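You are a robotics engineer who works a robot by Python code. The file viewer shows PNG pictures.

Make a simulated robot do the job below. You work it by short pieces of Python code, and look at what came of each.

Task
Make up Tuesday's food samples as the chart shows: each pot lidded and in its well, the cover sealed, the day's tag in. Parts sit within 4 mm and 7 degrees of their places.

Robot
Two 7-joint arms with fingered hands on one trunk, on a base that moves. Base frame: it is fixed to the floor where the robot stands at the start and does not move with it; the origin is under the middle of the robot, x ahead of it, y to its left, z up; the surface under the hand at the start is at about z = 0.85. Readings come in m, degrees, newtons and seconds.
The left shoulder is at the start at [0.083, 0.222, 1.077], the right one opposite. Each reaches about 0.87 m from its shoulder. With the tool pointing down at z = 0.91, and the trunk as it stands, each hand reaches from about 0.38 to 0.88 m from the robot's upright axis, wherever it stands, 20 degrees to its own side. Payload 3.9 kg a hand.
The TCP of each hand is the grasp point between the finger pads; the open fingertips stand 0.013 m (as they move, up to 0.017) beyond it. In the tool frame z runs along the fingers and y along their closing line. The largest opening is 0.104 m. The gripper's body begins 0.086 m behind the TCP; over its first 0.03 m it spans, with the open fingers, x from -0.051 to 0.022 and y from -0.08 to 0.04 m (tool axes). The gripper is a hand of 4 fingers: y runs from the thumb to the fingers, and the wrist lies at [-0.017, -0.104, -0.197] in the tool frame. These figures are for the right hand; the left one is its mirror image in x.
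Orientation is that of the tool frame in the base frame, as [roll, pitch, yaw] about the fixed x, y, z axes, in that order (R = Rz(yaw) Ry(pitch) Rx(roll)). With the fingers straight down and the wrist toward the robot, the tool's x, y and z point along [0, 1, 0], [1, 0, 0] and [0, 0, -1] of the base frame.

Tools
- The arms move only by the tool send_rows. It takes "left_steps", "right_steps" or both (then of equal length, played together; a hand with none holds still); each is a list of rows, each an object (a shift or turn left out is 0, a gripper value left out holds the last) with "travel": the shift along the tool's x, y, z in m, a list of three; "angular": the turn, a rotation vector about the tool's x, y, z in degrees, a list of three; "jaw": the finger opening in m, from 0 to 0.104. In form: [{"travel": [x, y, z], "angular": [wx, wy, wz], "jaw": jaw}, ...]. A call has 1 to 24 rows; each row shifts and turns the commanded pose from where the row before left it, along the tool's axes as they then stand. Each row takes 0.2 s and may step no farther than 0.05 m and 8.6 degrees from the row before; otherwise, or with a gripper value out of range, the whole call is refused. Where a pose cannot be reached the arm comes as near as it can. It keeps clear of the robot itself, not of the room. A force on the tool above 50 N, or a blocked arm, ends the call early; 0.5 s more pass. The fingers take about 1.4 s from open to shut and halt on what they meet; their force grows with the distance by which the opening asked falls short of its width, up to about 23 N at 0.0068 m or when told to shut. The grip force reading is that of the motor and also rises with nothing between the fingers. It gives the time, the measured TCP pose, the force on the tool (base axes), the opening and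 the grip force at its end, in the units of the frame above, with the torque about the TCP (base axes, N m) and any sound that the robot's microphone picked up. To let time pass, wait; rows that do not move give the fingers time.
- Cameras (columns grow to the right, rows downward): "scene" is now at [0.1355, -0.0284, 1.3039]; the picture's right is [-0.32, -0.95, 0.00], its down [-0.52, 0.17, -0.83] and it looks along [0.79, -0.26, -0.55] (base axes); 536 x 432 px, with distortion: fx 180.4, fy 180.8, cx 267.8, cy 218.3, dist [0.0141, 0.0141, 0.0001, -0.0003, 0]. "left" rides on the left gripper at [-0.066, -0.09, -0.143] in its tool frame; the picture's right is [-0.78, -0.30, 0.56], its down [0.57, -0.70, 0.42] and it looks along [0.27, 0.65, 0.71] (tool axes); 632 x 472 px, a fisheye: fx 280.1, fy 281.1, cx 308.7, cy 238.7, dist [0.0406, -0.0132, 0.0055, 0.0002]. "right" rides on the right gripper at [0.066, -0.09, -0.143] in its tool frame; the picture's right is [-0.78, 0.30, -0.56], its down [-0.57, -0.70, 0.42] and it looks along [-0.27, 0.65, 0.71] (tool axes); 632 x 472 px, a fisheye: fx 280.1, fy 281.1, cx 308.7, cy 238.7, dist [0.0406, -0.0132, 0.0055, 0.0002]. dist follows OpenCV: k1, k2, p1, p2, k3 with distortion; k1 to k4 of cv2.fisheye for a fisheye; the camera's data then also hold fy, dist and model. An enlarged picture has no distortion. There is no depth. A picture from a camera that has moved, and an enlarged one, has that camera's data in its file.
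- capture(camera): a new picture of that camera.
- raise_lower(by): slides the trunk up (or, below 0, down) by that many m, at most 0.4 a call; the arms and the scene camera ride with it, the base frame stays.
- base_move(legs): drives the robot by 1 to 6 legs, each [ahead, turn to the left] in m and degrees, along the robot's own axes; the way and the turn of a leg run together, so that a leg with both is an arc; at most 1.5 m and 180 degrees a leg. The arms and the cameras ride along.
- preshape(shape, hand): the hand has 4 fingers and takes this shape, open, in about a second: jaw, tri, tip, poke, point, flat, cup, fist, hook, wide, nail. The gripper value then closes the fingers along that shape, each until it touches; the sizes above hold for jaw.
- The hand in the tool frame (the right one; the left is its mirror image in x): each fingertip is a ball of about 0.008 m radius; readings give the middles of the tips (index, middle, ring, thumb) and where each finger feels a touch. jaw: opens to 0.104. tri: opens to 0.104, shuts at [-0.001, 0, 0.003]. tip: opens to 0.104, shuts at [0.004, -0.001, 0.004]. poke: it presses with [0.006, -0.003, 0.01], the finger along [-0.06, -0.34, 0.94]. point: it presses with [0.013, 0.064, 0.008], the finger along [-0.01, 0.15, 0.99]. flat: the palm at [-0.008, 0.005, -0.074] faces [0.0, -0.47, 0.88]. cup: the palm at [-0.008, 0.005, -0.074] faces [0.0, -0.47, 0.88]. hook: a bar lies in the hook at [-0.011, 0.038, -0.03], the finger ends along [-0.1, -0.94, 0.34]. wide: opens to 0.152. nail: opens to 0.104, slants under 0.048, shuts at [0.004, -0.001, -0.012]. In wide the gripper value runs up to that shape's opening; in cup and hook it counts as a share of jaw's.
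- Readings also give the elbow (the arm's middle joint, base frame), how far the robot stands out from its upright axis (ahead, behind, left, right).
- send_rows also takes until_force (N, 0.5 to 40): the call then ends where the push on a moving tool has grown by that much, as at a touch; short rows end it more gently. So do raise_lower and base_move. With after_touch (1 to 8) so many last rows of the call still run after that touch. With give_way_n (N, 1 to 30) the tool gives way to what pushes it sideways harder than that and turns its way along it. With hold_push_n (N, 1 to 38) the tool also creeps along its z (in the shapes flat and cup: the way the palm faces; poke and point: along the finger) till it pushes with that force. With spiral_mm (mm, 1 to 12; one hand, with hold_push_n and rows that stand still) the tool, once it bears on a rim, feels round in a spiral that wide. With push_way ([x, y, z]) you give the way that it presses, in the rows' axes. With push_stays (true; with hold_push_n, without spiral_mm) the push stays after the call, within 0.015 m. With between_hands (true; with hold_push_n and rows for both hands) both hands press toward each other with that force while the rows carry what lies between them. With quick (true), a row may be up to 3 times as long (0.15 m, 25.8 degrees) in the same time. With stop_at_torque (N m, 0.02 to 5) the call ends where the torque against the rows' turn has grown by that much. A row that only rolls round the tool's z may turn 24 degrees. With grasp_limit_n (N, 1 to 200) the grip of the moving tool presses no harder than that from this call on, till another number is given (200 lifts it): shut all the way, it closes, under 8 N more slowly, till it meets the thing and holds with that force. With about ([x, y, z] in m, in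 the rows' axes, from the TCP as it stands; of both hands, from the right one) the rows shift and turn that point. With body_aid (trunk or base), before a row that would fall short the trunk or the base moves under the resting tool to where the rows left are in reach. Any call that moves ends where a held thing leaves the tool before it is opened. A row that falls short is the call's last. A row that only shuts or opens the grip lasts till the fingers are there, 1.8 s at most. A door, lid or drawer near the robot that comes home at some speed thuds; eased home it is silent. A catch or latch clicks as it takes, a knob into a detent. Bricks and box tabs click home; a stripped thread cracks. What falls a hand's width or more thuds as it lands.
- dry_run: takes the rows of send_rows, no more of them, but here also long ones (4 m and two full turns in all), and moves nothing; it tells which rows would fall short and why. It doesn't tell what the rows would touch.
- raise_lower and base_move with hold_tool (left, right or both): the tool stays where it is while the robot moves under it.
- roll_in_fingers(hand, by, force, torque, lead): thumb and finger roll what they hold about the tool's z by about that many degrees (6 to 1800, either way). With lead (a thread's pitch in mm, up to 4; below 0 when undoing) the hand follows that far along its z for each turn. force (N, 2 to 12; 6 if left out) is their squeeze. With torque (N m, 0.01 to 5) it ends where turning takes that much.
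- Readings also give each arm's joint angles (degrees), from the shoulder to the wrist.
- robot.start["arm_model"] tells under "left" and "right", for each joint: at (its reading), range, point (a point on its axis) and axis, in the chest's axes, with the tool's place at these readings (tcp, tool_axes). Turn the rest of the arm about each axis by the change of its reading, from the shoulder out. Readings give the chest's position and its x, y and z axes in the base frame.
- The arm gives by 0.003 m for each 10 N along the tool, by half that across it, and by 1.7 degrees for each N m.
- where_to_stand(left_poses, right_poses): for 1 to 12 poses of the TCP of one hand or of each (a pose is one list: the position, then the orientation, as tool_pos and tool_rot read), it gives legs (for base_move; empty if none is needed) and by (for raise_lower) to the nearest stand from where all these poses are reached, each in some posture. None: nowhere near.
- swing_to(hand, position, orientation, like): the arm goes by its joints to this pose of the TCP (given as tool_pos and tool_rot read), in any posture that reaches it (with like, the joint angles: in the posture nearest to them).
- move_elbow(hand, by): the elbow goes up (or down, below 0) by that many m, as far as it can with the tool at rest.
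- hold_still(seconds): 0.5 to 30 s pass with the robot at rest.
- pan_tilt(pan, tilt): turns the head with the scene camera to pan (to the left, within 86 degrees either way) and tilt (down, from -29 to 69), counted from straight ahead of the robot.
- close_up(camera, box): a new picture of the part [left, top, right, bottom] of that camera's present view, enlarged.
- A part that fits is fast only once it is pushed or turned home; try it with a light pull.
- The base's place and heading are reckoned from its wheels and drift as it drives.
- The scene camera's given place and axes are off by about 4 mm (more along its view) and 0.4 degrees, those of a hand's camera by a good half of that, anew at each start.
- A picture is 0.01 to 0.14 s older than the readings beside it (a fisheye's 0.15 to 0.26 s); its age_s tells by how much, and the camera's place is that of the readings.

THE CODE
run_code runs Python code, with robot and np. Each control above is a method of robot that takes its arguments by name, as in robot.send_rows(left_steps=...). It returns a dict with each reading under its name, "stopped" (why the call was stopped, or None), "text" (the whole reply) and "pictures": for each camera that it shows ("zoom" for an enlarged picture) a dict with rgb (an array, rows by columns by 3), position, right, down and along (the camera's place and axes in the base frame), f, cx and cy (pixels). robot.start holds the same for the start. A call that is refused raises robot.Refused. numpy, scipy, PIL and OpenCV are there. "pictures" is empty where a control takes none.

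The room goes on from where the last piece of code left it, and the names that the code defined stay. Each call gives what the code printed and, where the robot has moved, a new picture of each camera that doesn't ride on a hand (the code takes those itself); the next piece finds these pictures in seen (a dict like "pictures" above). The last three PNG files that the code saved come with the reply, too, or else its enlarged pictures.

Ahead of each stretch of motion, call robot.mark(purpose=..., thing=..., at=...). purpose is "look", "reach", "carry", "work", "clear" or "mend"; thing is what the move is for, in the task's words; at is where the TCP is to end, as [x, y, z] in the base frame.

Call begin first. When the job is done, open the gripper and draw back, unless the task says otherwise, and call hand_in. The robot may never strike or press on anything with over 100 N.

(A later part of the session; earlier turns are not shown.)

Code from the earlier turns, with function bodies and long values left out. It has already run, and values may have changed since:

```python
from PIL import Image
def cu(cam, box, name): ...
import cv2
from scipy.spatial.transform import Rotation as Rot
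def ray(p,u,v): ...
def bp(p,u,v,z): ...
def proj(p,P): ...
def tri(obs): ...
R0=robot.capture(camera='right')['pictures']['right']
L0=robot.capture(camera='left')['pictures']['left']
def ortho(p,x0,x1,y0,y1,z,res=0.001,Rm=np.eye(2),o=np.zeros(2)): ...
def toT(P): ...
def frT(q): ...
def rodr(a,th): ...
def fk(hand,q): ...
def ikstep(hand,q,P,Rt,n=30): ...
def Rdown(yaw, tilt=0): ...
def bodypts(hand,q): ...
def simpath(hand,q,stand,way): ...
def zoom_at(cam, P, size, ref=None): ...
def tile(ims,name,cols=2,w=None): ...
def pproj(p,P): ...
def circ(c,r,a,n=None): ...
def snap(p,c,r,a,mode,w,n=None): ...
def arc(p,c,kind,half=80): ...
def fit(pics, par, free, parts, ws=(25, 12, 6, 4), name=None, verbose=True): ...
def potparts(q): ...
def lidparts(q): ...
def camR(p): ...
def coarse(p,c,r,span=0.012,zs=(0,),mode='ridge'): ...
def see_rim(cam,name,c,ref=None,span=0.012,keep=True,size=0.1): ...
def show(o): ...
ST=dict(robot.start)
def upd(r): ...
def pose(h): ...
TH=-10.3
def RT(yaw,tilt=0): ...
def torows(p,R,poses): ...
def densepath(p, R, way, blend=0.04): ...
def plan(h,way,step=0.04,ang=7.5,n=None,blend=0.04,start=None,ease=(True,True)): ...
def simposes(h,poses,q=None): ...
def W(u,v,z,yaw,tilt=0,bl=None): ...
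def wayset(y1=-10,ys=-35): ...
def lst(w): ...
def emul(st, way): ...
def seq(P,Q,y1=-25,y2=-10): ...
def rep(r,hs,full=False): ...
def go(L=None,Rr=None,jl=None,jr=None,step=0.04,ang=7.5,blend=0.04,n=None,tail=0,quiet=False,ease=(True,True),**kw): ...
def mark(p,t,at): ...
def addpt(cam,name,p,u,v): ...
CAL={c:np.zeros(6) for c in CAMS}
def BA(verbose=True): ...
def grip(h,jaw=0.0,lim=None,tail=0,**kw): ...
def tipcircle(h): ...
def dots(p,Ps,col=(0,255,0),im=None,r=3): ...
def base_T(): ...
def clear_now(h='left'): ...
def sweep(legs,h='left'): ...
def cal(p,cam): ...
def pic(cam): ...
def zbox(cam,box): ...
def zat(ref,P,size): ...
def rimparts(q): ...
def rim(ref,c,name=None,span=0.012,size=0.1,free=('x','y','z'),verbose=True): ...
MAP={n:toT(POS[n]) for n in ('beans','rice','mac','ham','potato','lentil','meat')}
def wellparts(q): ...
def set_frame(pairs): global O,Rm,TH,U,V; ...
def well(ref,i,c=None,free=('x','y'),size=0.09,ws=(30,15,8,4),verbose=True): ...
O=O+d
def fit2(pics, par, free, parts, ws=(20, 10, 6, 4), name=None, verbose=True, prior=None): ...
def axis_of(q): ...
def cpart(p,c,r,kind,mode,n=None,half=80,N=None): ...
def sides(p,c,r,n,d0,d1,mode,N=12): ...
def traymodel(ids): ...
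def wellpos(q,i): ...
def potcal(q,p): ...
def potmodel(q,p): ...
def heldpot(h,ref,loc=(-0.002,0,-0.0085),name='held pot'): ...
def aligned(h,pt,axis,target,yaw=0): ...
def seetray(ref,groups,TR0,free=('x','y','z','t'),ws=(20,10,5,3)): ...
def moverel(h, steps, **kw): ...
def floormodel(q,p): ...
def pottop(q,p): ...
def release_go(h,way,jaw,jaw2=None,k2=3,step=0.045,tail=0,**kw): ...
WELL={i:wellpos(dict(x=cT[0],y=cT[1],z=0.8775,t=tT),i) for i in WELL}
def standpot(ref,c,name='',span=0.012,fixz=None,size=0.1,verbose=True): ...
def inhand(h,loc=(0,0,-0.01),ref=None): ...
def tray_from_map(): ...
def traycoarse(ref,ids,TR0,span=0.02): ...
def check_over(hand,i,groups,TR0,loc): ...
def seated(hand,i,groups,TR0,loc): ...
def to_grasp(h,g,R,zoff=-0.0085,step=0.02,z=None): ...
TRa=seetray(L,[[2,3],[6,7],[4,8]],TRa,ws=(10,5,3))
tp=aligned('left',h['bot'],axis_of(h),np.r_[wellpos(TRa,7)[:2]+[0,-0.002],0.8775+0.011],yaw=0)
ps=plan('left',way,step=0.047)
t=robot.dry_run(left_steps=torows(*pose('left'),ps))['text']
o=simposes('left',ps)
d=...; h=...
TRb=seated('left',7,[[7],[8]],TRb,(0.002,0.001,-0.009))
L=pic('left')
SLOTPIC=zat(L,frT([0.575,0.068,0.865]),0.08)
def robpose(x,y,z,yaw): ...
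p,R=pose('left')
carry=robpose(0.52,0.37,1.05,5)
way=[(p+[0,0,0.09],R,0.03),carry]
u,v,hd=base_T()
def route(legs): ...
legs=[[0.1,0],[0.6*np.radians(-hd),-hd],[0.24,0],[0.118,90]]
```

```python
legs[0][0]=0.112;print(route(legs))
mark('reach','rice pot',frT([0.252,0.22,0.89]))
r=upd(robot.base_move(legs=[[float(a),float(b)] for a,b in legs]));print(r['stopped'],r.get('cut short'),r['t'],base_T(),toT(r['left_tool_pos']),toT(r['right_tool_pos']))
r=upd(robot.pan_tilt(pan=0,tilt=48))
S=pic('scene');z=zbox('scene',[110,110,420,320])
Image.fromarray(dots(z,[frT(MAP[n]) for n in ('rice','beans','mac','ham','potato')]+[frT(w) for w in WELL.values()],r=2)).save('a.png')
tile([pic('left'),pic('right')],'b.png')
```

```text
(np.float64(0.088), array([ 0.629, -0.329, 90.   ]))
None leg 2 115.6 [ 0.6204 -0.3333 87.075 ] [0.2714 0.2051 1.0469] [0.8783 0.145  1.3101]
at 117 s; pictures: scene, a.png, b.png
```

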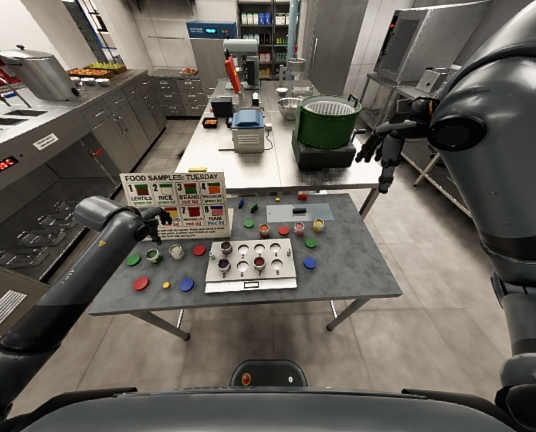

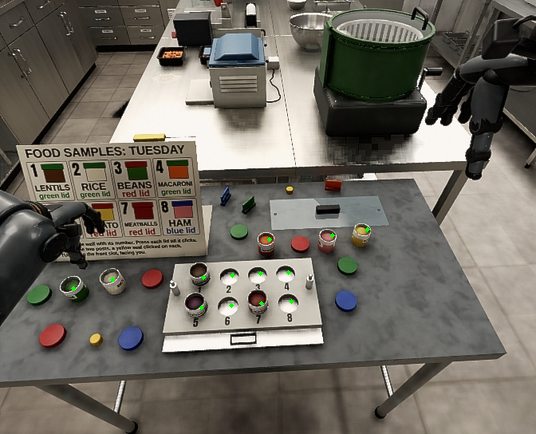

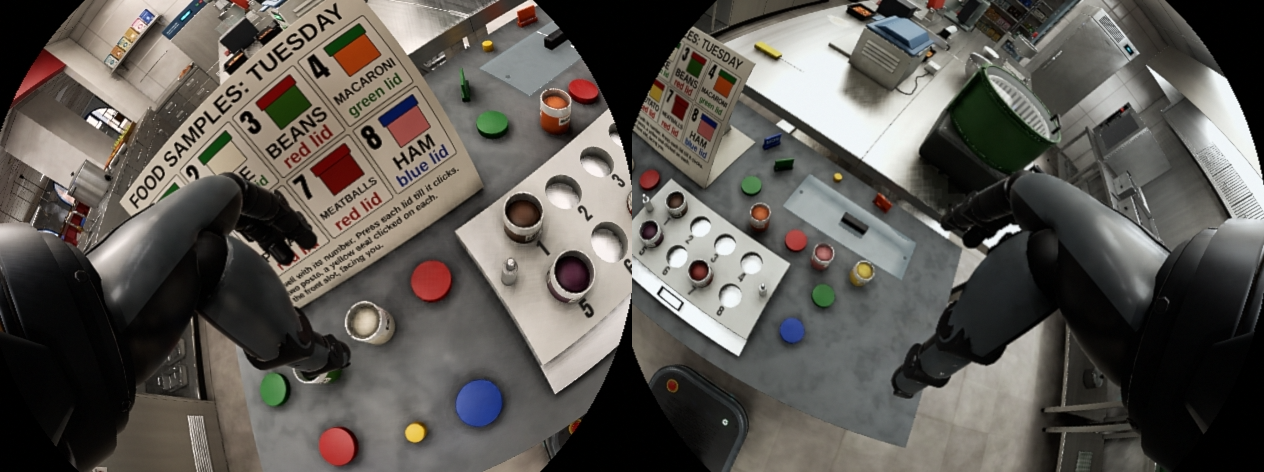

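```python
print({k:v for k,v in ST.items() if k not in robot.start and 'left' not in k and 'right' not in k})
S=pic('scene');L=pic('left');Rp=pic('right')
TRs=traycoarse(S,[2,3,4,6,8],tray_from_map(),0.03);TRs=seetray(S,[[2,3,4],[6],[8]],TRs,ws=(8,5,3))
TRr=traycoarse(Rp,[2,3,4,6,8],TRs,0.015);TRr=seetray(Rp,[[2,3,4],[6],[8]],TRr,ws=(8,5,3))
TRl=traycoarse(L,[2,3,6],TRs,0.015);TRl=seetray(L,[[2,3],[6]],TRl,ws=(8,5,3))
set_frame([(WELL[i],wellpos(TRs,i)) for i in WELL]);print(base_T())
tile([zat(Rp,frT([0.515,0.52,0.865]),0.09),zat(Rp,frT([0.59,0.485,0.865]),0.09),zat(Rp,frT([0.86,0.555,0.865]),0.09),zat(S,frT([0.86,0.555,0.865]),0.12),zat(S,frT([0.55,0.5,0.865]),0.18),zat(L,frT([0.22,0.31,0.87]),0.3)],'a.png',3,1700)
```

```text
{'cut short': 'leg 2'}
tray {'x': 0.9119, 'y': -0.4215, 'z': 0.8769, 't': -0.1981, 'inl': 0.9887, 'n': 436.0}
tray {'x': 0.9195, 'y': -0.4193, 'z': 0.8745, 't': -0.1944, 'inl': 0.9829, 'n': 460.0}
tray {'x': 0.9179, 'y': -0.4184, 'z': 0.8779, 't': -0.1939, 'inl': 0.996, 'n': 252.0}
frame [ 0.3142 -0.4852] -12.399913527647724 res mm [[-0.0, 0.0], [-0.0, 0.0], [-0.0, 0.0], [-0.0, 0.0], [-0.0, 0.0], [-0.0, 0.0], [-0.0, 0.0], [-0.0, 0.0]]
[ 0.6357 -0.3296 87.8999]
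at 117 s; pictures: a.png
```

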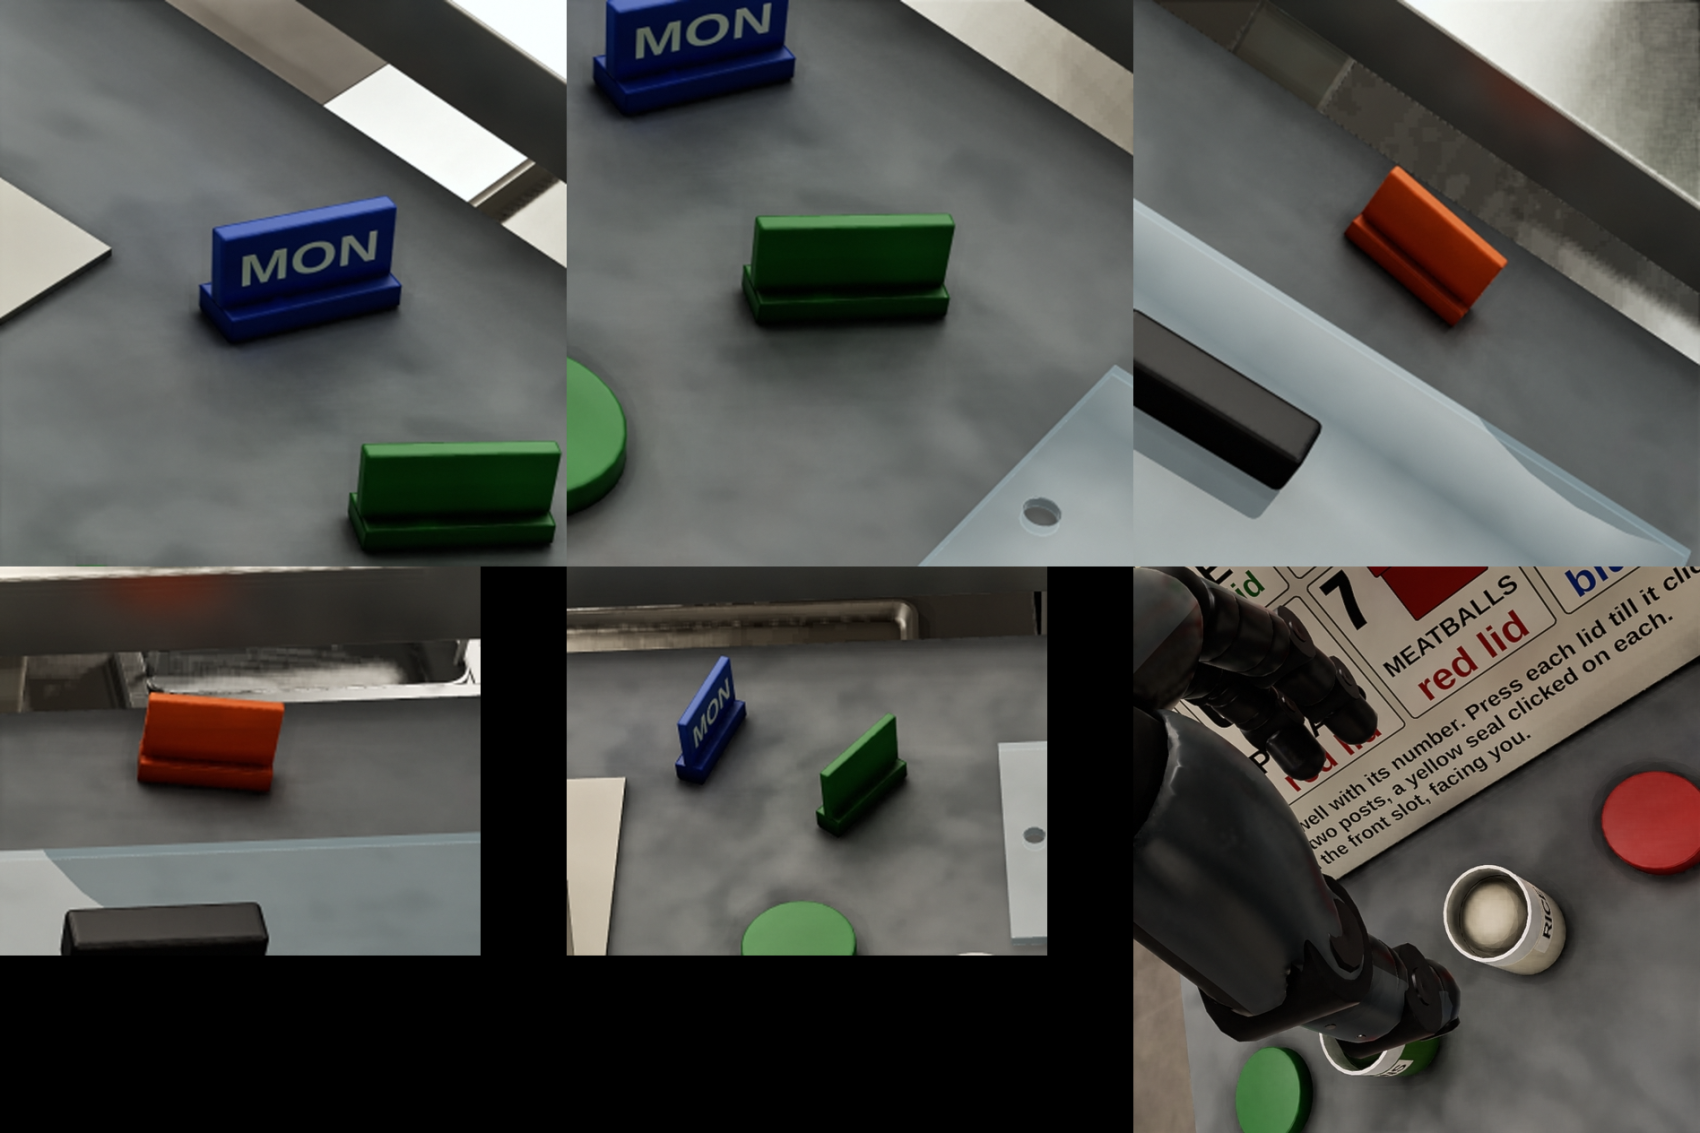

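```python
set_frame([(WELL[i],(wellpos(TRl,i)+wellpos(TRr,i))/2) for i in WELL]);print(base_T())
LID=dict(r=0.0248,h=0.012,e=0.0008)
def lidmodel(q,p):
    c=np.array([q['x'],q['y'],q['z']]);n=axis_of(q)
    return [cpart(p,c-0.0005*n,q['r']-0.0002,'far','hue',n,85),cpart(p,c-(q['h']-0.0003)*n,q['r']-0.0001,'near','hue',n,85),cpart(p,c-0.0003*n,q['r']-q['e']*0.4,'near','out_dark',n,70,30)]+sides(p,c,q['r'],n,0.002,q['h']-0.002,'hue',5)
def blobcentre(p,c,col):
    I=p['rgb'].astype(float);r_,g_,b_=I[...,0],I[...,1],I[...,2]
    m={'R':(r_>1.8*g_)&(r_>1.8*b_)&(r_>25),'G':(g_>1.35*r_)&(g_>1.35*b_)&(g_>20),'B':(b_>1.6*r_)&(b_>1.3*g_)&(b_>25),'Y':(r_>1.8*b_)&(g_>1.5*b_)&(r_>50)}[col]
    n,lab,st,cen=cv2.connectedComponentsWithStats(cv2.morphologyEx(m.astype(np.uint8),cv2.MORPH_OPEN,np.ones((5,5),np.uint8)))
    uv=pproj(p,np.array(c))[0];k=[i for i in range(1,n) if st[i,4]>400]
    i=min(k,key=lambda i:np.linalg.norm(cen[i]-uv));return bp(p,*cen[i],c[2])
def seelid(ref,c,col,name='',free=('x','y','z'),size=0.1,blob=True,verbose=True):
    c=np.array(c,float);z=zat(ref,c,size)
    if blob: c=blobcentre(z,c-[0,0,0.006],col)+[0,0,0.006]
    g=fit2([z],dict(LID,x=c[0],y=c[1],z=c[2]),['x','y'],lidmodel,ws=(25,12),verbose=False)
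    g=fit2([z],g,list(free),lidmodel,ws=(10,6,4,3),name=name,verbose=verbose);g['p']=z;return g
LIDS0=dict(G1=(0.069,0.2),R1=(0.146,0.097),R2=(0.338,0.235),B1=(0.323,0.083),G3=(0.557,0.39),R3=(0.73,0.33),G2=(0.85,0.255),B2=(0.83,0.15))
ims=[]
for n,uv in LIDS0.items():
    g=seelid(L if n in('G1','R1','R2','B1','G3') else Rp,frT([*uv,0.861 if n in('G1','R1','R2','B1','G3') else 0.858]),n[0],n,('x','y','r','h'));MAP[n]=toT(g['c']);ims.append(g['ims'][0]);print('   ',MAP[n])
tile(ims,'a.png',4,1800)
for n,ref in (('rice',L),('mac',L),('mac',Rp),('ham',Rp),('potato',Rp)):
    g=standpot(ref,frT(MAP[n]),n,0.015);print('   ',toT(g['c'])-MAP[n])
```

```text
frame [ 0.3213 -0.485 ] -12.171010893264276 res mm [[-0.0, 0.0], [-0.0, 0.0], [0.0, 0.0], [0.0, 0.0], [-0.0, -0.0], [-0.0, -0.0], [0.0, -0.0], [0.0, -0.0]]
[ 0.6275 -0.3339 87.671 ]
G1 {'x': 0.4318, 'y': -0.2987, 'r': 0.0252, 'h': 0.0126, 'inl': 0.9308, 'n': 121.0}
    [0.0687 0.2054 0.861 ]
R1 {'x': 0.4847, 'y': -0.4163, 'r': 0.0253, 'h': 0.0124, 'inl': 1.0, 'n': 130.0}
    [0.1452 0.1016 0.861 ]
R2 {'x': 0.7017, 'y': -0.3192, 'r': 0.0255, 'h': 0.0133, 'inl': 0.9, 'n': 117.0}
    [0.3369 0.2422 0.861 ]
B1 {'x': 0.6549, 'y': -0.4653, 'r': 0.0255, 'h': 0.0023, 'inl': 0.7769, 'n': 101.0}
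    [0.322  0.0896 0.861 ]
G3 {'x': 0.9443, 'y': -0.2184, 'r': 0.0254, 'h': 0.0122, 'inl': 0.9615, 'n': 125.0}
    [0.5528 0.392  0.861 ]
R3 {'x': 1.0993, 'y': -0.3052, 'r': 0.0253, 'h': 0.0129, 'inl': 0.9923, 'n': 129.0}
    [0.7226 0.3398 0.858 ]
G2 {'x': 1.1978, 'y': -0.4044, 'r': 0.0253, 'h': 0.0133, 'inl': 0.9923, 'n': 129.0}
    [0.8398 0.2636 0.858 ]
B2 {'x': 1.1544, 'y': -0.4977, 'r': 0.0254, 'h': 0.0152, 'inl': 0.9538, 'n': 124.0}
    [0.817  0.1632 0.858 ]
rice {'x': 0.6129, 'y': -0.3168, 'z': 0.8993, 'inl': 1.0, 'n': 135.0}
    [-0.0021  0.0052  0.0009]
mac {'x': 1.0076, 'y': -0.2958, 'z': 0.8983, 'inl': 0.8889, 'n': 120.0}
    [-0.0013  0.0071 -0.0002]
mac {'x': 1.0041, 'y': -0.2969, 'z': 0.8955, 'inl': 1.0, 'n': 135.0}
    [-0.0044  0.0053 -0.0029]
ham {'x': 1.1671, 'y': -0.3271, 'z': 0.8966, 'inl': 1.0, 'n': 135.0}
    [-0.0069  0.0054 -0.0018]
potato {'x': 1.2656, 'y': -0.3314, 'z': 0.8973, 'inl': 1.0, 'n': 135.0}
    [-0.0058  0.0049 -0.0011]
at 117 s; pictures: a.png
```

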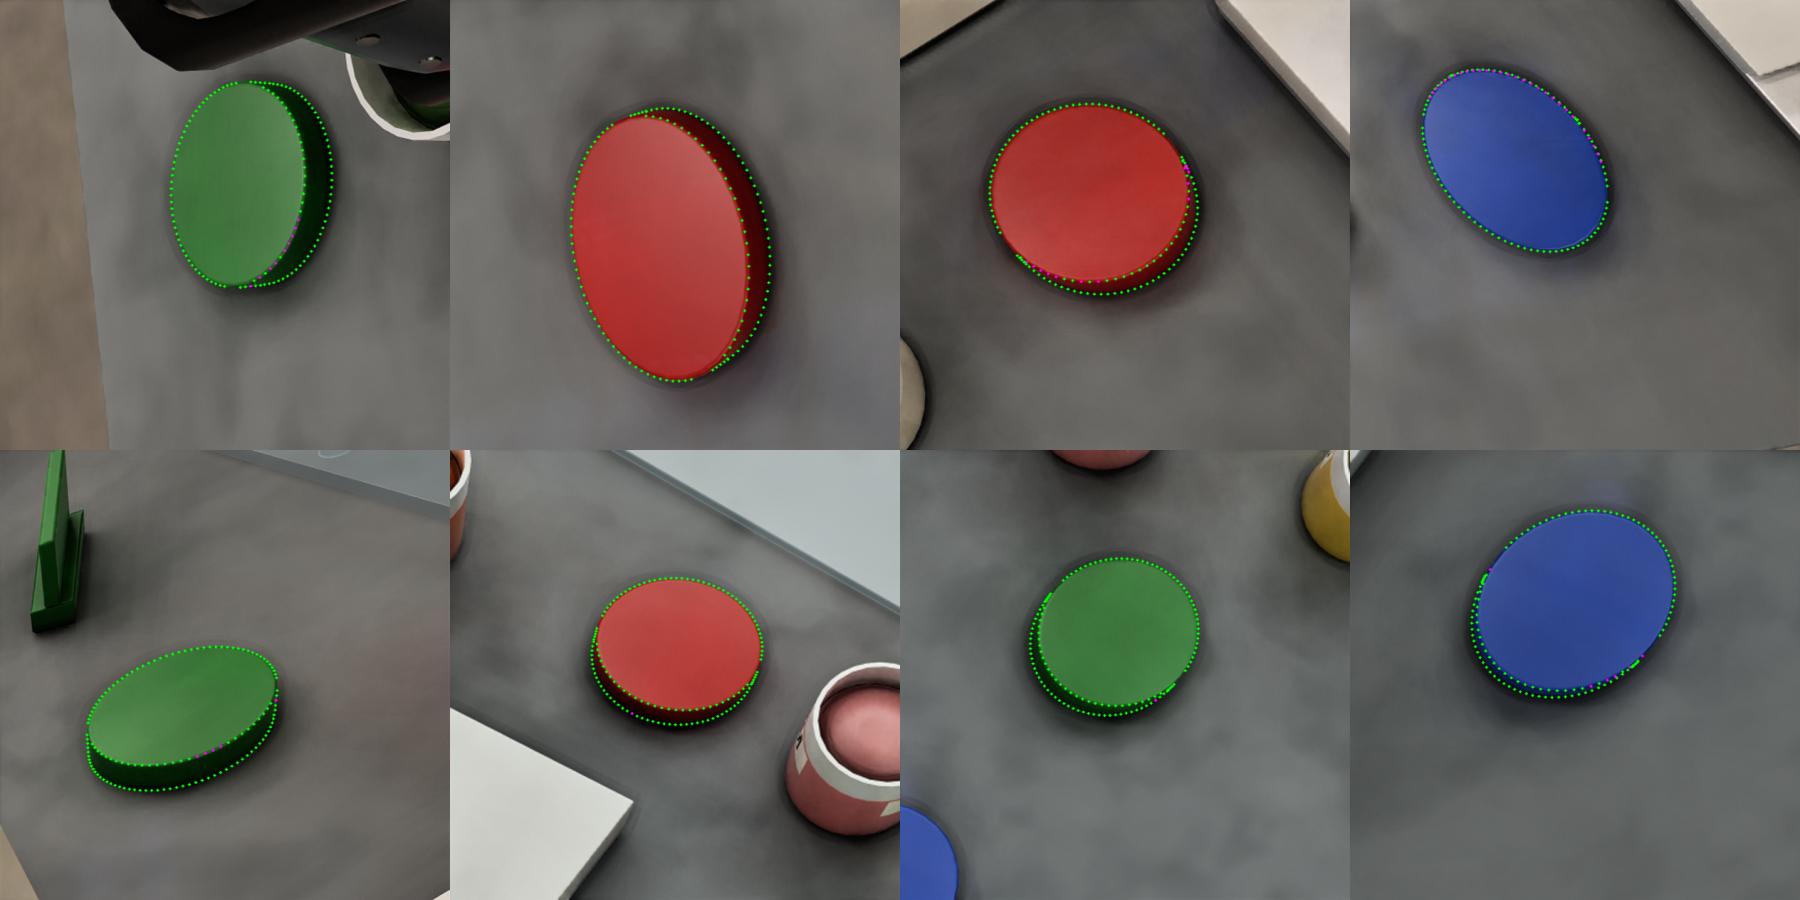

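```python
for n,ref in (('rice',L),('mac',Rp),('ham',Rp),('potato',Rp)): MAP[n]=toT(standpot(ref,frT(MAP[n]),n,0.015,verbose=False)['c'])
MAP['beans']=MAP['beans']+[-0.002,0.005,0]
LID=dict(r=0.025,h=0.012,e=0.0008)
def lidmodel(q,p):
    c=np.array([q['x'],q['y'],q['z']]);n=axis_of(q)
    return [cpart(p,c-0.0005*n,q['r']-0.0002,'far','sat',n,85),cpart(p,c-(q['h']-0.0003)*n,q['r']-0.0001,'near','sat',n,85),cpart(p,c-0.0003*n,q['r']-q['e']*0.4,'near','out_dark',n,70,30)]+sides(p,c,q['r'],n,0.002,q['h']-0.002,'sat',5)
def precheck(L=None,Rr=None,step=0.047,start=None):
    ways={h:w for h,w in (('left',L),('right',Rr)) if w};m=max(len(plan(h,w,step)) for h,w in ways.items())
    ps={h:plan(h,w,step,n=m) for h,w in ways.items()}
    t=robot.dry_run(**{h+'_steps':torows(*pose(h),ps[h]) for h in ps})['text'];t=' | '.join(x for x in t.split('\n') if 'fingertips' not in x)
    sims={h:simposes(h,ps[h] if h in ps else [pose(h)]*m) for h in ('left','right')}
    gap=9
    for a,b in zip(sims['left'],sims['right']):
        Ba,ra,_=bodypts('left',a[4]);Bb,rb,_=bodypts('right',b[4]);gap=min(gap,(np.linalg.norm(Ba[:,None]-Bb[None],axis=2)-ra[:,None]-rb[None]).min())
    cl=min(min(a[0],a[1]) for a in sims['left']+sims['right'])
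    print('check:',m,'rows;',t,'; arms apart %.3f chart %.3f'%(gap,cl));return t.startswith('every') and gap>0.03 and cl>0.01
def hov(name,z,yaw=90): return (frT([*MAP[name][:2],z]),RT(yaw))
mark('reach','rice pot and potato pot',hov('rice',0.89)[0])
r=upd(robot.preshape(shape='tri',hand='right'))
a=hov('rice',0.935);b=hov('potato',0.935)
wl=[(a[0]+[0,0,0.04],a[1]),a];wr=[(b[0]+[0,0,0.08],b[1],0.06),b]
if precheck(wl,wr):
    r=go(wl,wr,jl=0.068,jr=0.068,step=0.047,tail=2)
    L=pic('left');Rp=pic('right');gl=standpot(L,frT(MAP['rice']),'rice');gr=standpot(Rp,frT(MAP['potato']),'potato')
    print(toT(gl['c'])-MAP['rice'],toT(gr['c'])-MAP['potato'])
    tile([L,Rp,gl['ims'][0],gr['ims'][0]],'a.png')
```

```text
check: 12 rows; every row is in reach ; arms apart 0.333 chart 0.054
t 121.5 stopped: None
{'left_mean force': [0.06, -0.3, 0.25], 'right_mean force': [0.32, 0.22, 0.0], "left joints allow a turn about the tool's z of": [190.0, -180.0], "right joints allow a turn about the tool's z of": [90.0, -70.0]}
left {'tool_pos': [0.6153, -0.3157, 0.936], 'tool_rot': [-179.7, 0.0, 168.2], 'force': [0.2, -0.8, -0.1], 'ft_torque': [0.05, -0.02, -0.01], 'width': 0.0682, 'grip_force': 0.0, 'fingertips': [[-0.0108, 0.0409, 0.0039], [0.0107, 0.0425, 0.0041], [0.0304, -0.0069, -0.0533], [0.0003, -0.043, 0.0034]], 'joint angles': [-1.3, 43.3, -8.8, 103.5, 29.9, -58.0, 21.2], 'elbow': [0.4752, -0.7517, 1.1281]}
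right {'tool_pos': [1.2653, -0.3318, 0.9327], 'tool_rot': [-179.8, -0.1, 167.9], 'force': [0.0, -0.6, -0.2], 'ft_torque': [0.0, -0.03, 0.01], 'width': 0.0686, 'grip_force': 0.1, 'fingertips': [[0.0104, 0.0411, 0.0046], [-0.0106, 0.042, 0.0038], [-0.0302, -0.0076, -0.0543], [0.0003, -0.0435, 0.0031]], 'joint angles': [34.5, 37.9, -40.8, 76.7, 30.2, -52.7, 36.3], 'elbow': [1.2819, -0.7856, 1.1595]}
 rows 14 left off mm [2.4 1.1 1. ] deg [-0.29  0.06  0.37]
 rows 14 right off mm [-0.3 -0.4 -2.3] deg [-0.17  0.14  0.07]
rice {'x': 0.612, 'y': -0.3176, 'z': 0.8993, 'inl': 0.9922, 'n': 127.0}
potato {'x': 1.2635, 'y': -0.3339, 'z': 0.8987, 'inl': 0.9923, 'n': 129.0}
[-0.0008 -0.001  -0.    ] [-0.0016 -0.0029  0.0014]
at 121 s; pictures: scene, a.png
```

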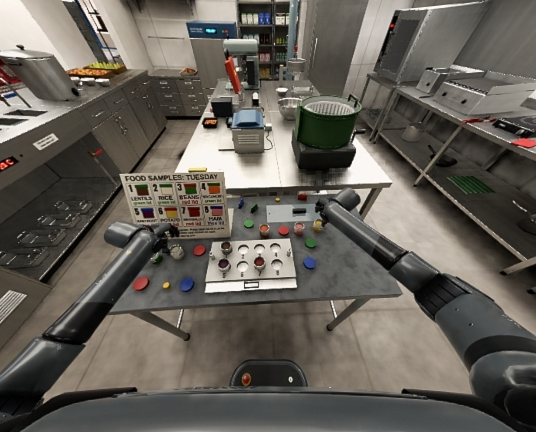

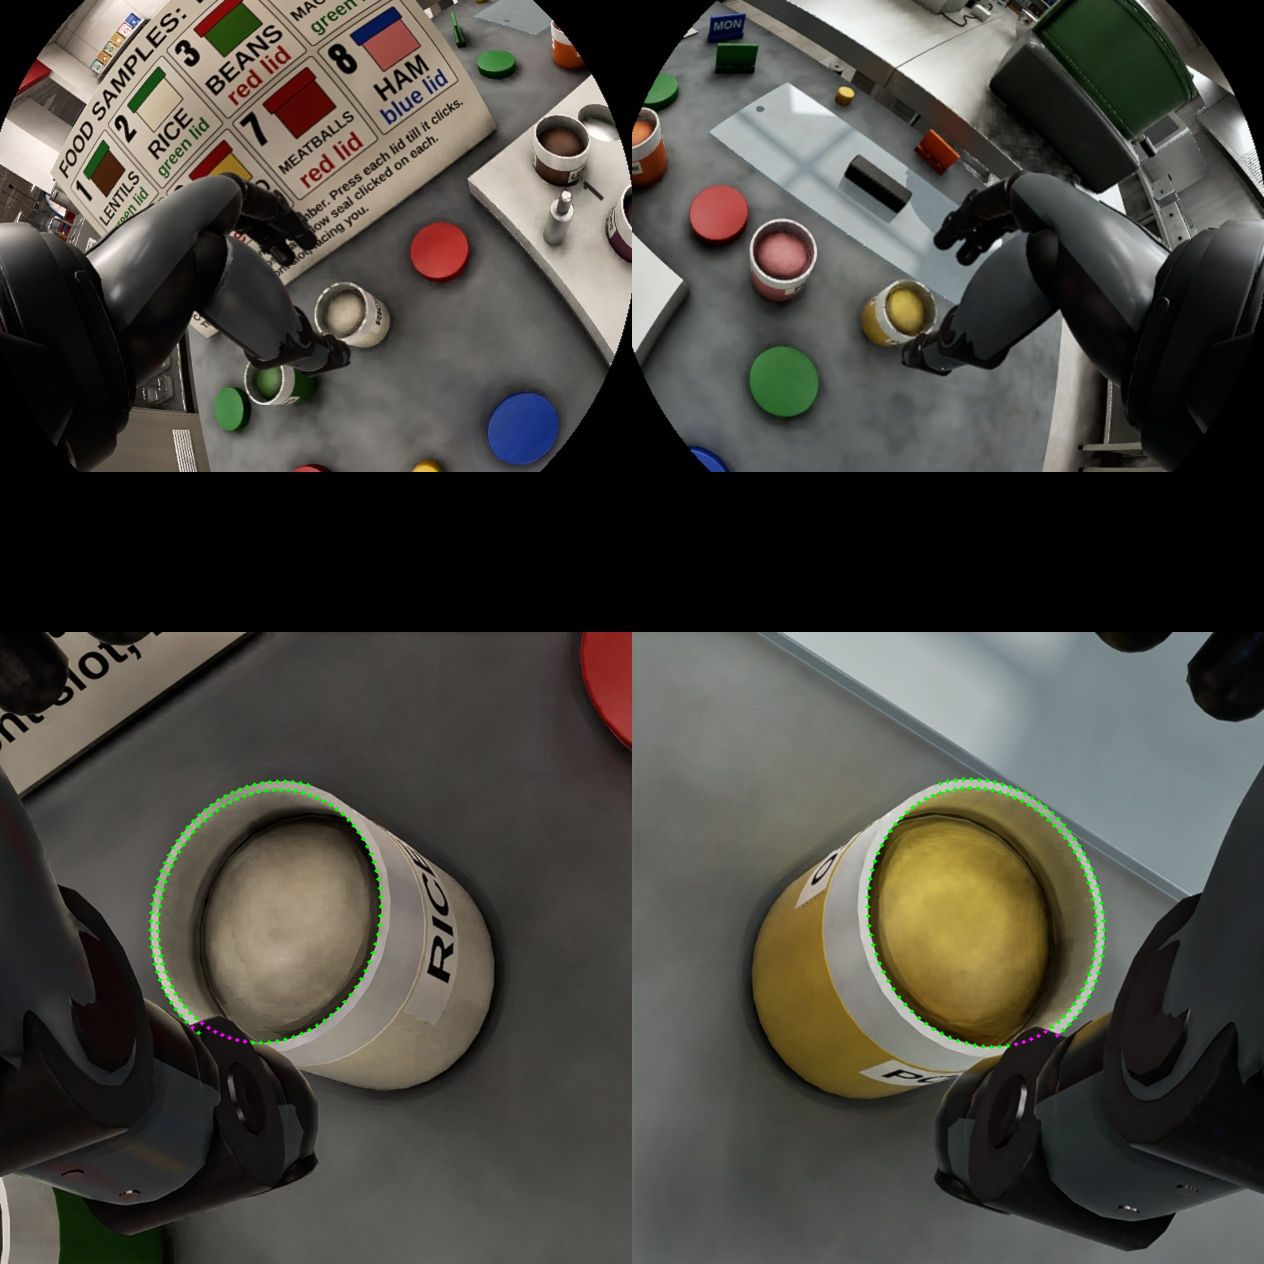

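```python
MS=[];MIR=np.diag([-1.,1,1])
def add_mount(cam,raw,p,R):
    t=R.T@(raw['position']-p);M=R.T@camR(raw)
    if cam=='left': t=MIR@t;M=MIR@M@MIR
    if not any(np.allclose(t,a[0],atol=2e-4) for a in MS): MS.append((t,M))
def mount(cam):
    t=np.mean([a[0] for a in MS],0);M=Rot.from_matrix([a[1] for a in MS]).mean().as_matrix()
    return (MIR@t,MIR@M@MIR) if cam=='left' else (t,M)
for cam,raw in (('left',L0),('right',R0)):
    add_mount(cam,raw,np.array(robot.start[cam+'_tool_pos']),Rot.from_euler('xyz',robot.start[cam+'_tool_rot'],degrees=True).as_matrix())
def cal(p,cam,tie=True):
    q=dict(p);Rc=camR(p);pos=np.array(p['position']);q['cam']=cam
    if cam!='scene' and tie:
        tp_,R=pose(cam);t,M=mount(cam)
        if np.linalg.norm(tp_+R@t-pos)<0.008:
            if 'model' in p: add_mount(cam,p,tp_,R);t,M=mount(cam)
            # a zoom may look along its own axis: keep its turn from the camera's axes
            pos=tp_+R@t;Rc=R@M@(RAWR[cam].T@Rc) if 'model' not in p else R@M
            if 'model' in p: RAWR[cam]=camR(p)
        else: print('camera not at the tool reading')
    q['raw_pos']=pos;q['raw_R']=Rc
    q['position']=pos+Rc@CAL[cam][:3];Rn=Rc@Rot.from_rotvec(CAL[cam][3:]).as_matrix()
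    q['right'],q['down'],q['along']=Rn[:,0],Rn[:,1],Rn[:,2];return q
RAWR={}
L=pic('left');Rp=pic('right');print([a[0] for a in MS]);print([np.round(np.degrees(Rot.from_matrix(a[1]@mount('right')[1].T).as_rotvec()),2) for a in MS])
zz=robot.close_up(camera='left',box=[400,100,500,200])['pictures']['zoom'];print(camR(zz).T@RAWR['left'],zz['cx'],zz['cy'],zz['f'])
```

```text
[array([ 0.0655, -0.0911, -0.1447]), array([ 0.0688, -0.0905, -0.1432]), array([ 0.0643, -0.0906, -0.1439]), array([ 0.0667, -0.0911, -0.1442])]
[array([-0.05,  0.03,  0.03]), array([ 0.02, -0.07,  0.04]), array([ 0.05,  0.02, -0.04]), array([-0.02,  0.02, -0.03])]
[[ 1.0002 -0.      0.    ]
 [-0.      1.      0.    ]
 [ 0.      0.      1.0001]] -399.4 772.4 1178.8
at 121 s; pictures: 305_zoom.png
```

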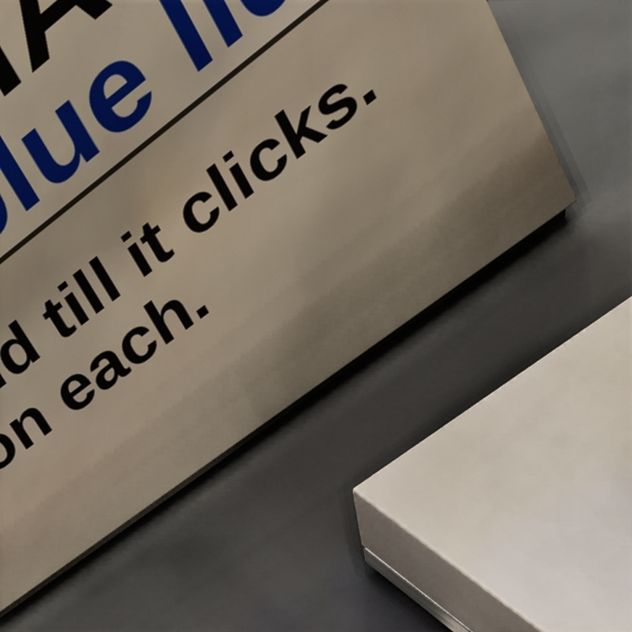

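```python
def mount(cam):
    t=np.array([0.066,-0.0903,-0.1433]);M=Rot.from_matrix([a[1] for a in MS[:12]]).mean().as_matrix()
    return (MIR@t,MIR@M@MIR) if cam=='left' else (t,M)
VIEWS=[]  # (camera, name, raw position, raw axes, point in camera axes) at this stand
def keepview(name,g,pt=None):
    p=g['p'] if 'p' in g else g['pp'];pt=g['c'] if pt is None else pt
    VIEWS.append((p['cam'],name,p['raw_pos'],p['raw_R'],camR(p).T@(pt-p['position'])))
L=pic('left');Rp=pic('right');gl=standpot(L,frT(MAP['rice']),'rice');gr=standpot(Rp,frT(MAP['potato']),'potato')
keepview('rice',gl);keepview('potato',gr)
for n,ref in (('beans',L),('ham',Rp),('mac',Rp)):
    g=standpot(ref,frT(MAP[n]),n);keepview(n,g);MAP[n]=toT(g['c'])
def downway(h,c,R,zoff=-0.0085):
    t=np.r_[c[:2],c[2]+zoff];p,_=pose(h)
    return [(np.r_[t[:2],max(t[2]+0.02,min(p[2]-0.012,t[2]+0.03))],R,0.008),(t,R)]
r=go(downway('left',gl['c'],RT(90)),downway('right',gr['c'],RT(90)),step=0.02,until_force=4)
g1=inhand('left',(0,0,-0.0085));g2=inhand('right',(0,0,-0.0085));tile([g1['ims'][0],g2['ims'][0]],'a.png')
def centred(h,g,tol=0.005):
    p,R=pose(h);q=R.T@(g['c']-p);return g['n']>60 and np.hypot(q[0],q[1])<tol and -0.014<q[2]<-0.003
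def close(hs,lim=10):
    r=upd(robot.send_rows(**{h+'_steps':[{'jaw':0.0},{'travel':[0,0,0]}] for h in hs},grasp_limit_n=lim));rep(r,hs);return r
if r['stopped'] is None and centred('left',g1) and centred('right',g2): r=close(['left','right'])
```

```text
rice {'x': 0.6136, 'y': -0.3174, 'z': 0.8987, 'inl': 1.0, 'n': 127.0}
potato {'x': 1.2645, 'y': -0.3334, 'z': 0.8977, 'inl': 0.9923, 'n': 129.0}
beans {'x': 0.5252, 'y': -0.3174, 'z': 0.8984, 'inl': 0.9898, 'n': 97.0}
ham {'x': 1.1659, 'y': -0.329, 'z': 0.8971, 'inl': 1.0, 'n': 135.0}
mac {'x': 1.0027, 'y': -0.2989, 'z': 0.8965, 'inl': 1.0, 'n': 83.0}
t 123.9 stopped: None
{"left joints allow a turn about the tool's z of": [130.0, -170.0], "right joints allow a turn about the tool's z of": [80.0, -60.0]}
left {'tool_pos': [0.6121, -0.3194, 0.8888], 'tool_rot': [179.9, 0.0, 167.7], 'force': [0.0, 0.1, 0.2], 'ft_torque': [-0.01, -0.01, -0.02], 'width': 0.0682, 'grip_force': 0.2, 'fingertips': [[-0.0108, 0.0409, 0.0039], [0.0107, 0.0425, 0.0041], [0.0304, -0.0069, -0.0533], [0.0003, -0.043, 0.0034]], 'joint angles': [-2.0, 40.5, -11.2, 97.5, 27.5, -51.1, 19.4], 'elbow': [0.4898, -0.7562, 1.1154]}
right {'tool_pos': [1.2649, -0.3324, 0.8918], 'tool_rot': [179.7, -0.1, 168.0], 'force': [-0.1, 0.4, 0.4], 'ft_torque': [-0.01, 0.0, 0.03], 'width': 0.0686, 'grip_force': 0.0, 'fingertips': [[0.0104, 0.0411, 0.0046], [-0.0106, 0.042, 0.0038], [-0.0302, -0.0076, -0.0543], [0.0003, -0.0435, 0.0031]], 'joint angles': [34.0, 35.2, -43.6, 70.3, 28.1, -46.3, 37.3], 'elbow': [1.2662, -0.7849, 1.1512]}
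 rows 4 left off mm [-1.5 -2.  -1.4] deg [ 0.1  -0.02 -0.13]
 rows 4 right off mm [0.4 1.  2.6] deg [0.31 0.03 0.17]
pot in tool [-0.0003 -0.0002 -0.0115] [ 0.6123 -0.3197  0.9003] 92
pot in tool [-0.0001 -0.0014 -0.008 ] [ 1.2647 -0.3338  0.8997] 104
t 126.4 stopped: None
{'left_mean force': [0.22, 0.22, 0.06], 'left_touch': [[-0.0073, 0.0188, 0.0027], [0.0073, 0.0172, 0.004], None, [-0.0002, -0.0251, 0.0028]], 'right_mean force': [0.01, -0.14, 0.26], 'right_touch': [[0.0086, 0.0193, 0.0053], [-0.0085, 0.017, 0.0053], None, [-0.0004, -0.0236, 0.004]], "left joints allow a turn about the tool's z of": [130.0, -170.0], "right joints allow a turn about the tool's z of": [80.0, -60.0]}
left {'tool_pos': [0.6121, -0.3192, 0.8888], 'tool_rot': [179.9, 0.0, 167.7], 'force': [-0.3, -0.1, -0.1], 'ft_torque': [-0.02, -0.01, 0.03], 'width': 0.0361, 'grip_force': 6.8, 'fingertips': [[-0.0095, 0.0248, 0.004], [0.0114, 0.0233, 0.0048], [0.0309, -0.0072, -0.0613], [0.0004, -0.0309, 0.0036]], 'joint angles': [-2.0, 40.5, -11.2, 97.5, 27.5, -51.0, 19.4], 'elbow': [0.4898, -0.7562, 1.1154]}
right {'tool_pos': [1.265, -0.3325, 0.8921], 'tool_rot': [179.7, -0.1, 168.0], 'force': [0.5, -1.0, -0.8], 'ft_torque': [0.0, 0.0, 0.01], 'width': 0.0348, 'grip_force': 8.4, 'fingertips': [[0.0088, 0.024, 0.004], [-0.0109, 0.023, 0.0036], [-0.0294, -0.006, -0.061], [0.0001, -0.031, 0.0036]], 'joint angles': [34.0, 35.3, -43.6, 70.3, 28.1, -46.4, 37.3], 'elbow': [1.2662, -0.7849, 1.1512]}
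at 126 s; pictures: scene, a.png
```

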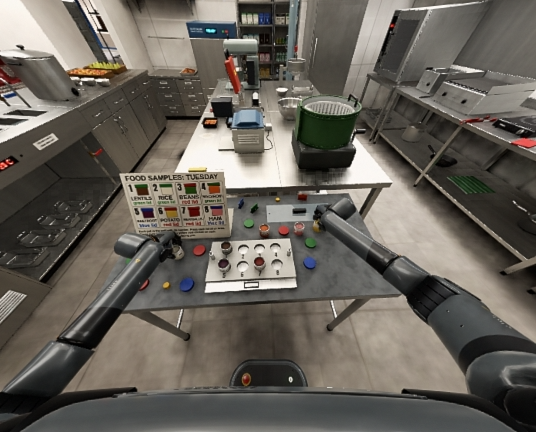

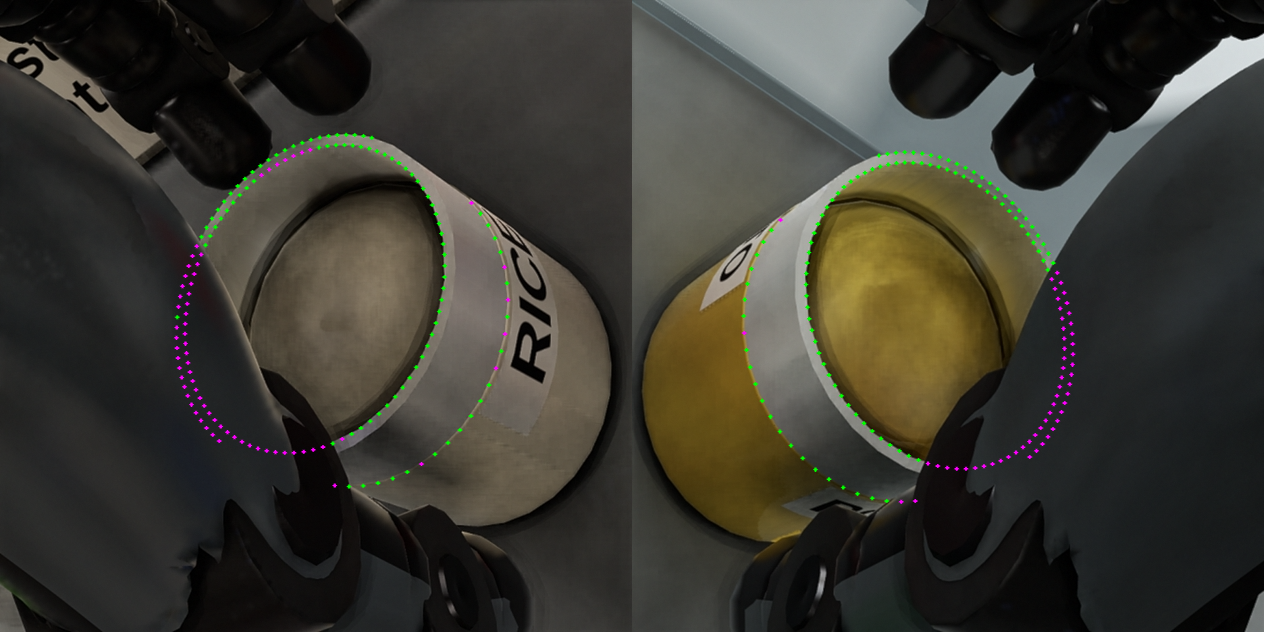

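```python
TRAY={'left':dict(TRl),'right':dict(TRr,z=0.877)}
for q in TRAY.values():q.pop('ims',None)
def carryway(h,target,R,zc=0.99,bl=0.035):
    p,R0_=pose(h);return [(np.r_[p[:2],zc],R0_,bl),(np.r_[target[:2],zc],R,bl),(np.array(target),R)]
def potway(h,i,loc,yaw=90,gap=0.012):
    R=RT(yaw);t=np.r_[wellpos(TRAY[h],i)[:2],0.8775+gap+0.0483]-R@np.array(loc);return carryway(h,t,R)
wl=potway('left',2,(0.001,0,-0.011))
mark('carry','rice pot',np.r_[wellpos(TRAY['left'],2)[:2],0.897])
if precheck(wl):
    r=go(wl,step=0.045,tail=2)
    h,T,d=check_over('left',2,[[2],[3,4]],TRAY['left'],(0.001,0,-0.011))
```

```text
check: 11 rows; every row is in reach ; arms apart 0.195 chart 0.042
t 129.6 stopped: None
{'left_mean force': [-0.01, 0.16, -0.76], 'left_touch': [[-0.0081, 0.0191, 0.0042], [0.008, 0.0183, 0.004], None, [-0.0005, -0.0239, 0.0032]], 'right_mean force': [0.11, 0.24, 0.84], 'right_touch': [[0.0081, 0.0185, 0.0049], [-0.009, 0.0167, 0.0042], None, [0.001, -0.0239, 0.0043]], "left joints allow a turn about the tool's z of": [220.0, -90.0]}
left {'tool_pos': [0.8906, -0.3704, 0.9282], 'tool_rot': [180.0, 0.0, 167.7], 'force': [-0.1, 0.5, -0.7], 'ft_torque': [-0.01, 0.02, -0.02], 'width': 0.0352, 'grip_force': 9.7, 'fingertips': [[-0.0095, 0.0248, 0.004], [0.0105, 0.0224, 0.0039], [0.0301, -0.0037, -0.0641], [0.0, -0.0302, 0.0033]], 'joint angles': [14.1, 22.7, -38.5, 101.6, -0.9, -71.8, 49.4], 'elbow': [0.5973, -0.7055, 1.0831]}
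 rows 14 left off mm [-1.6  2.2  1.4] deg [ 0.   -0.   -0.13]
held pot rim [ 0.891  -0.3693  0.9386] in tool [-0.0002  0.0011 -0.0104] tilt deg [1.8 0. ] bottom [ 0.8895 -0.3693  0.8903] n 111
tray {'x': 0.9164, 'y': -0.4191, 'z': 0.8758, 't': -0.1916, 'inl': 0.9415, 'n': 193.0}
well - foot mm [  0.2  -3.8 -14.5]
at 130 s; pictures: scene, a.png
```

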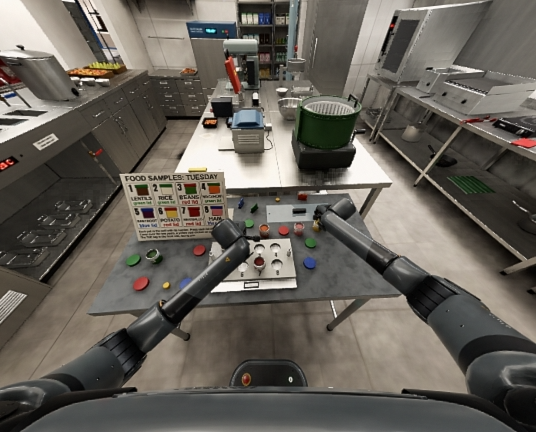

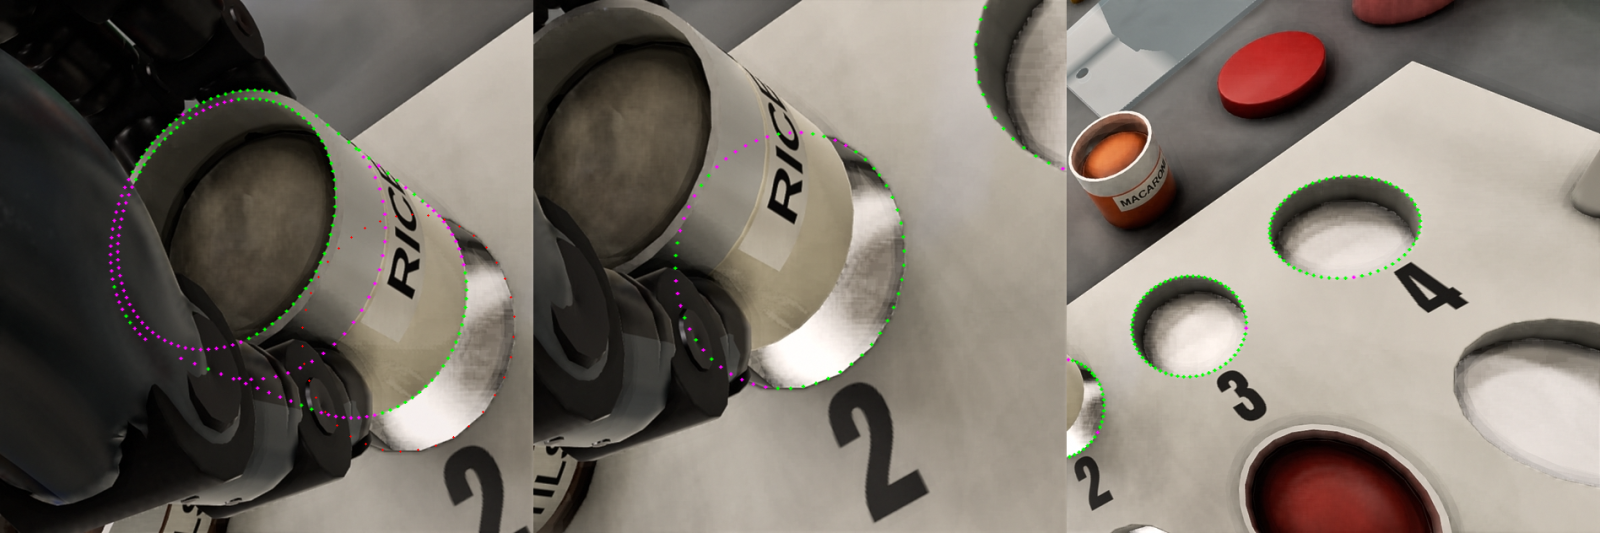

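```python
def loc_of(hand,g): p,R=pose(hand);return R.T@(g['c']-p)
def insert_pot(hand,i,groups,g,T,d):
    key='L' if hand=='left' else 'Rr'
    if np.hypot(*d[:2])>0.0012 or np.degrees(np.hypot(g['a'],g['b']))>1.5:
        loc=loc_of(hand,g);tp=aligned(hand,g['bot'],axis_of(g),wellpos(T,i)+[0,0,0.0045])
        go(**{key:[tp]},step=0.006,tail=2,quiet=True)
        g,T,d=check_over(hand,i,groups,T,loc)
    if np.hypot(*d[:2])>0.003 or g['n']<80: print('not inserted');return False,T
    loc=loc_of(hand,g);n=int(np.ceil((-d[2]+0.018+0.005)/0.005))
    r=moverel(hand,[[d[0]*0.85,d[1]*0.85,-0.002]]+[[0,0,-0.005]]*n,until_force=5)
    ref=pic(hand);T2=seetray(ref,groups,T,free=('x','y','z'),ws=(15,8,4,3));g=inhand(hand,loc,ref)
    e=g['c']-wellpos(T2,i);print('rim over well mm',np.round(e*1000,1));tile([ref,g['ims'][0]],'b.png')
    return e[2]<0.0335 and pose(hand)[0][2]<0.9035,T
ok,T=insert_pot('left',2,[[2],[3,4]],h,T,d);print(ok)
```

```text
rows 4 left off mm [ 0.6 -0.7  0.2] deg [0.2  0.06 0.01]
held pot rim [ 0.8903 -0.3741  0.9289] in tool [-0.0003  0.001  -0.0105] tilt deg [ 0.1 -0.2] bottom [ 0.8903 -0.374   0.8806] n 121
tray {'x': 0.9167, 'y': -0.4195, 'z': 0.875, 't': -0.1916, 'inl': 0.9208, 'n': 186.0}
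well - foot mm [-0.3  0.4 -5.6]
t 132.4 stopped: stopped in row 7 (left hand): the force on the tool changed by as much as was asked; the commanded pose now lies on the row's line, as far along as the tool got
{'left_touch': [[-0.0063, 0.0192, 0.0028], [0.0074, 0.0169, 0.0045], None, [-0.0015, -0.0249, 0.0036]], 'right_touch': [[0.0079, 0.0187, 0.005], [-0.0089, 0.0169, 0.0043], None, [0.001, -0.0253, 0.0037]], "left joints allow a turn about the tool's z of": [220.0, -80.0], 'stopped in row 7 (left hand)': "the force on the tool changed by as much as was asked; the commanded pose now lies on the row's line, as far along as the tool got"}
left {'tool_pos': [0.8904, -0.3739, 0.8955], 'tool_rot': [179.5, 1.7, 167.7], 'force': [-0.7, 1.0, 1.9], 'ft_torque': [-0.05, 0.03, 0.0], 'width': 0.0366, 'grip_force': 10.1, 'fingertips': [[-0.0082, 0.0241, 0.0035], [0.0105, 0.0224, 0.0039], [0.0301, -0.0037, -0.0641], [0.0, -0.0316, 0.0032]], 'joint angles': [11.7, 22.1, -39.0, 98.0, -2.4, -65.4, 50.7], 'elbow': [0.5968, -0.7168, 1.0761]}
 moved mm [  0.2   1.1 -22.9]
tray {'x': 0.9165, 'y': -0.4192, 'z': 0.8756, 'inl': 0.8894, 'n': 177.0}
pot in tool [-0.0007  0.     -0.0119] [ 0.8907 -0.374   0.9074] 88
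rim over well mm [ 1.  -0.8 31.8]
True
at 132 s; pictures: scene, a.png, b.png
```

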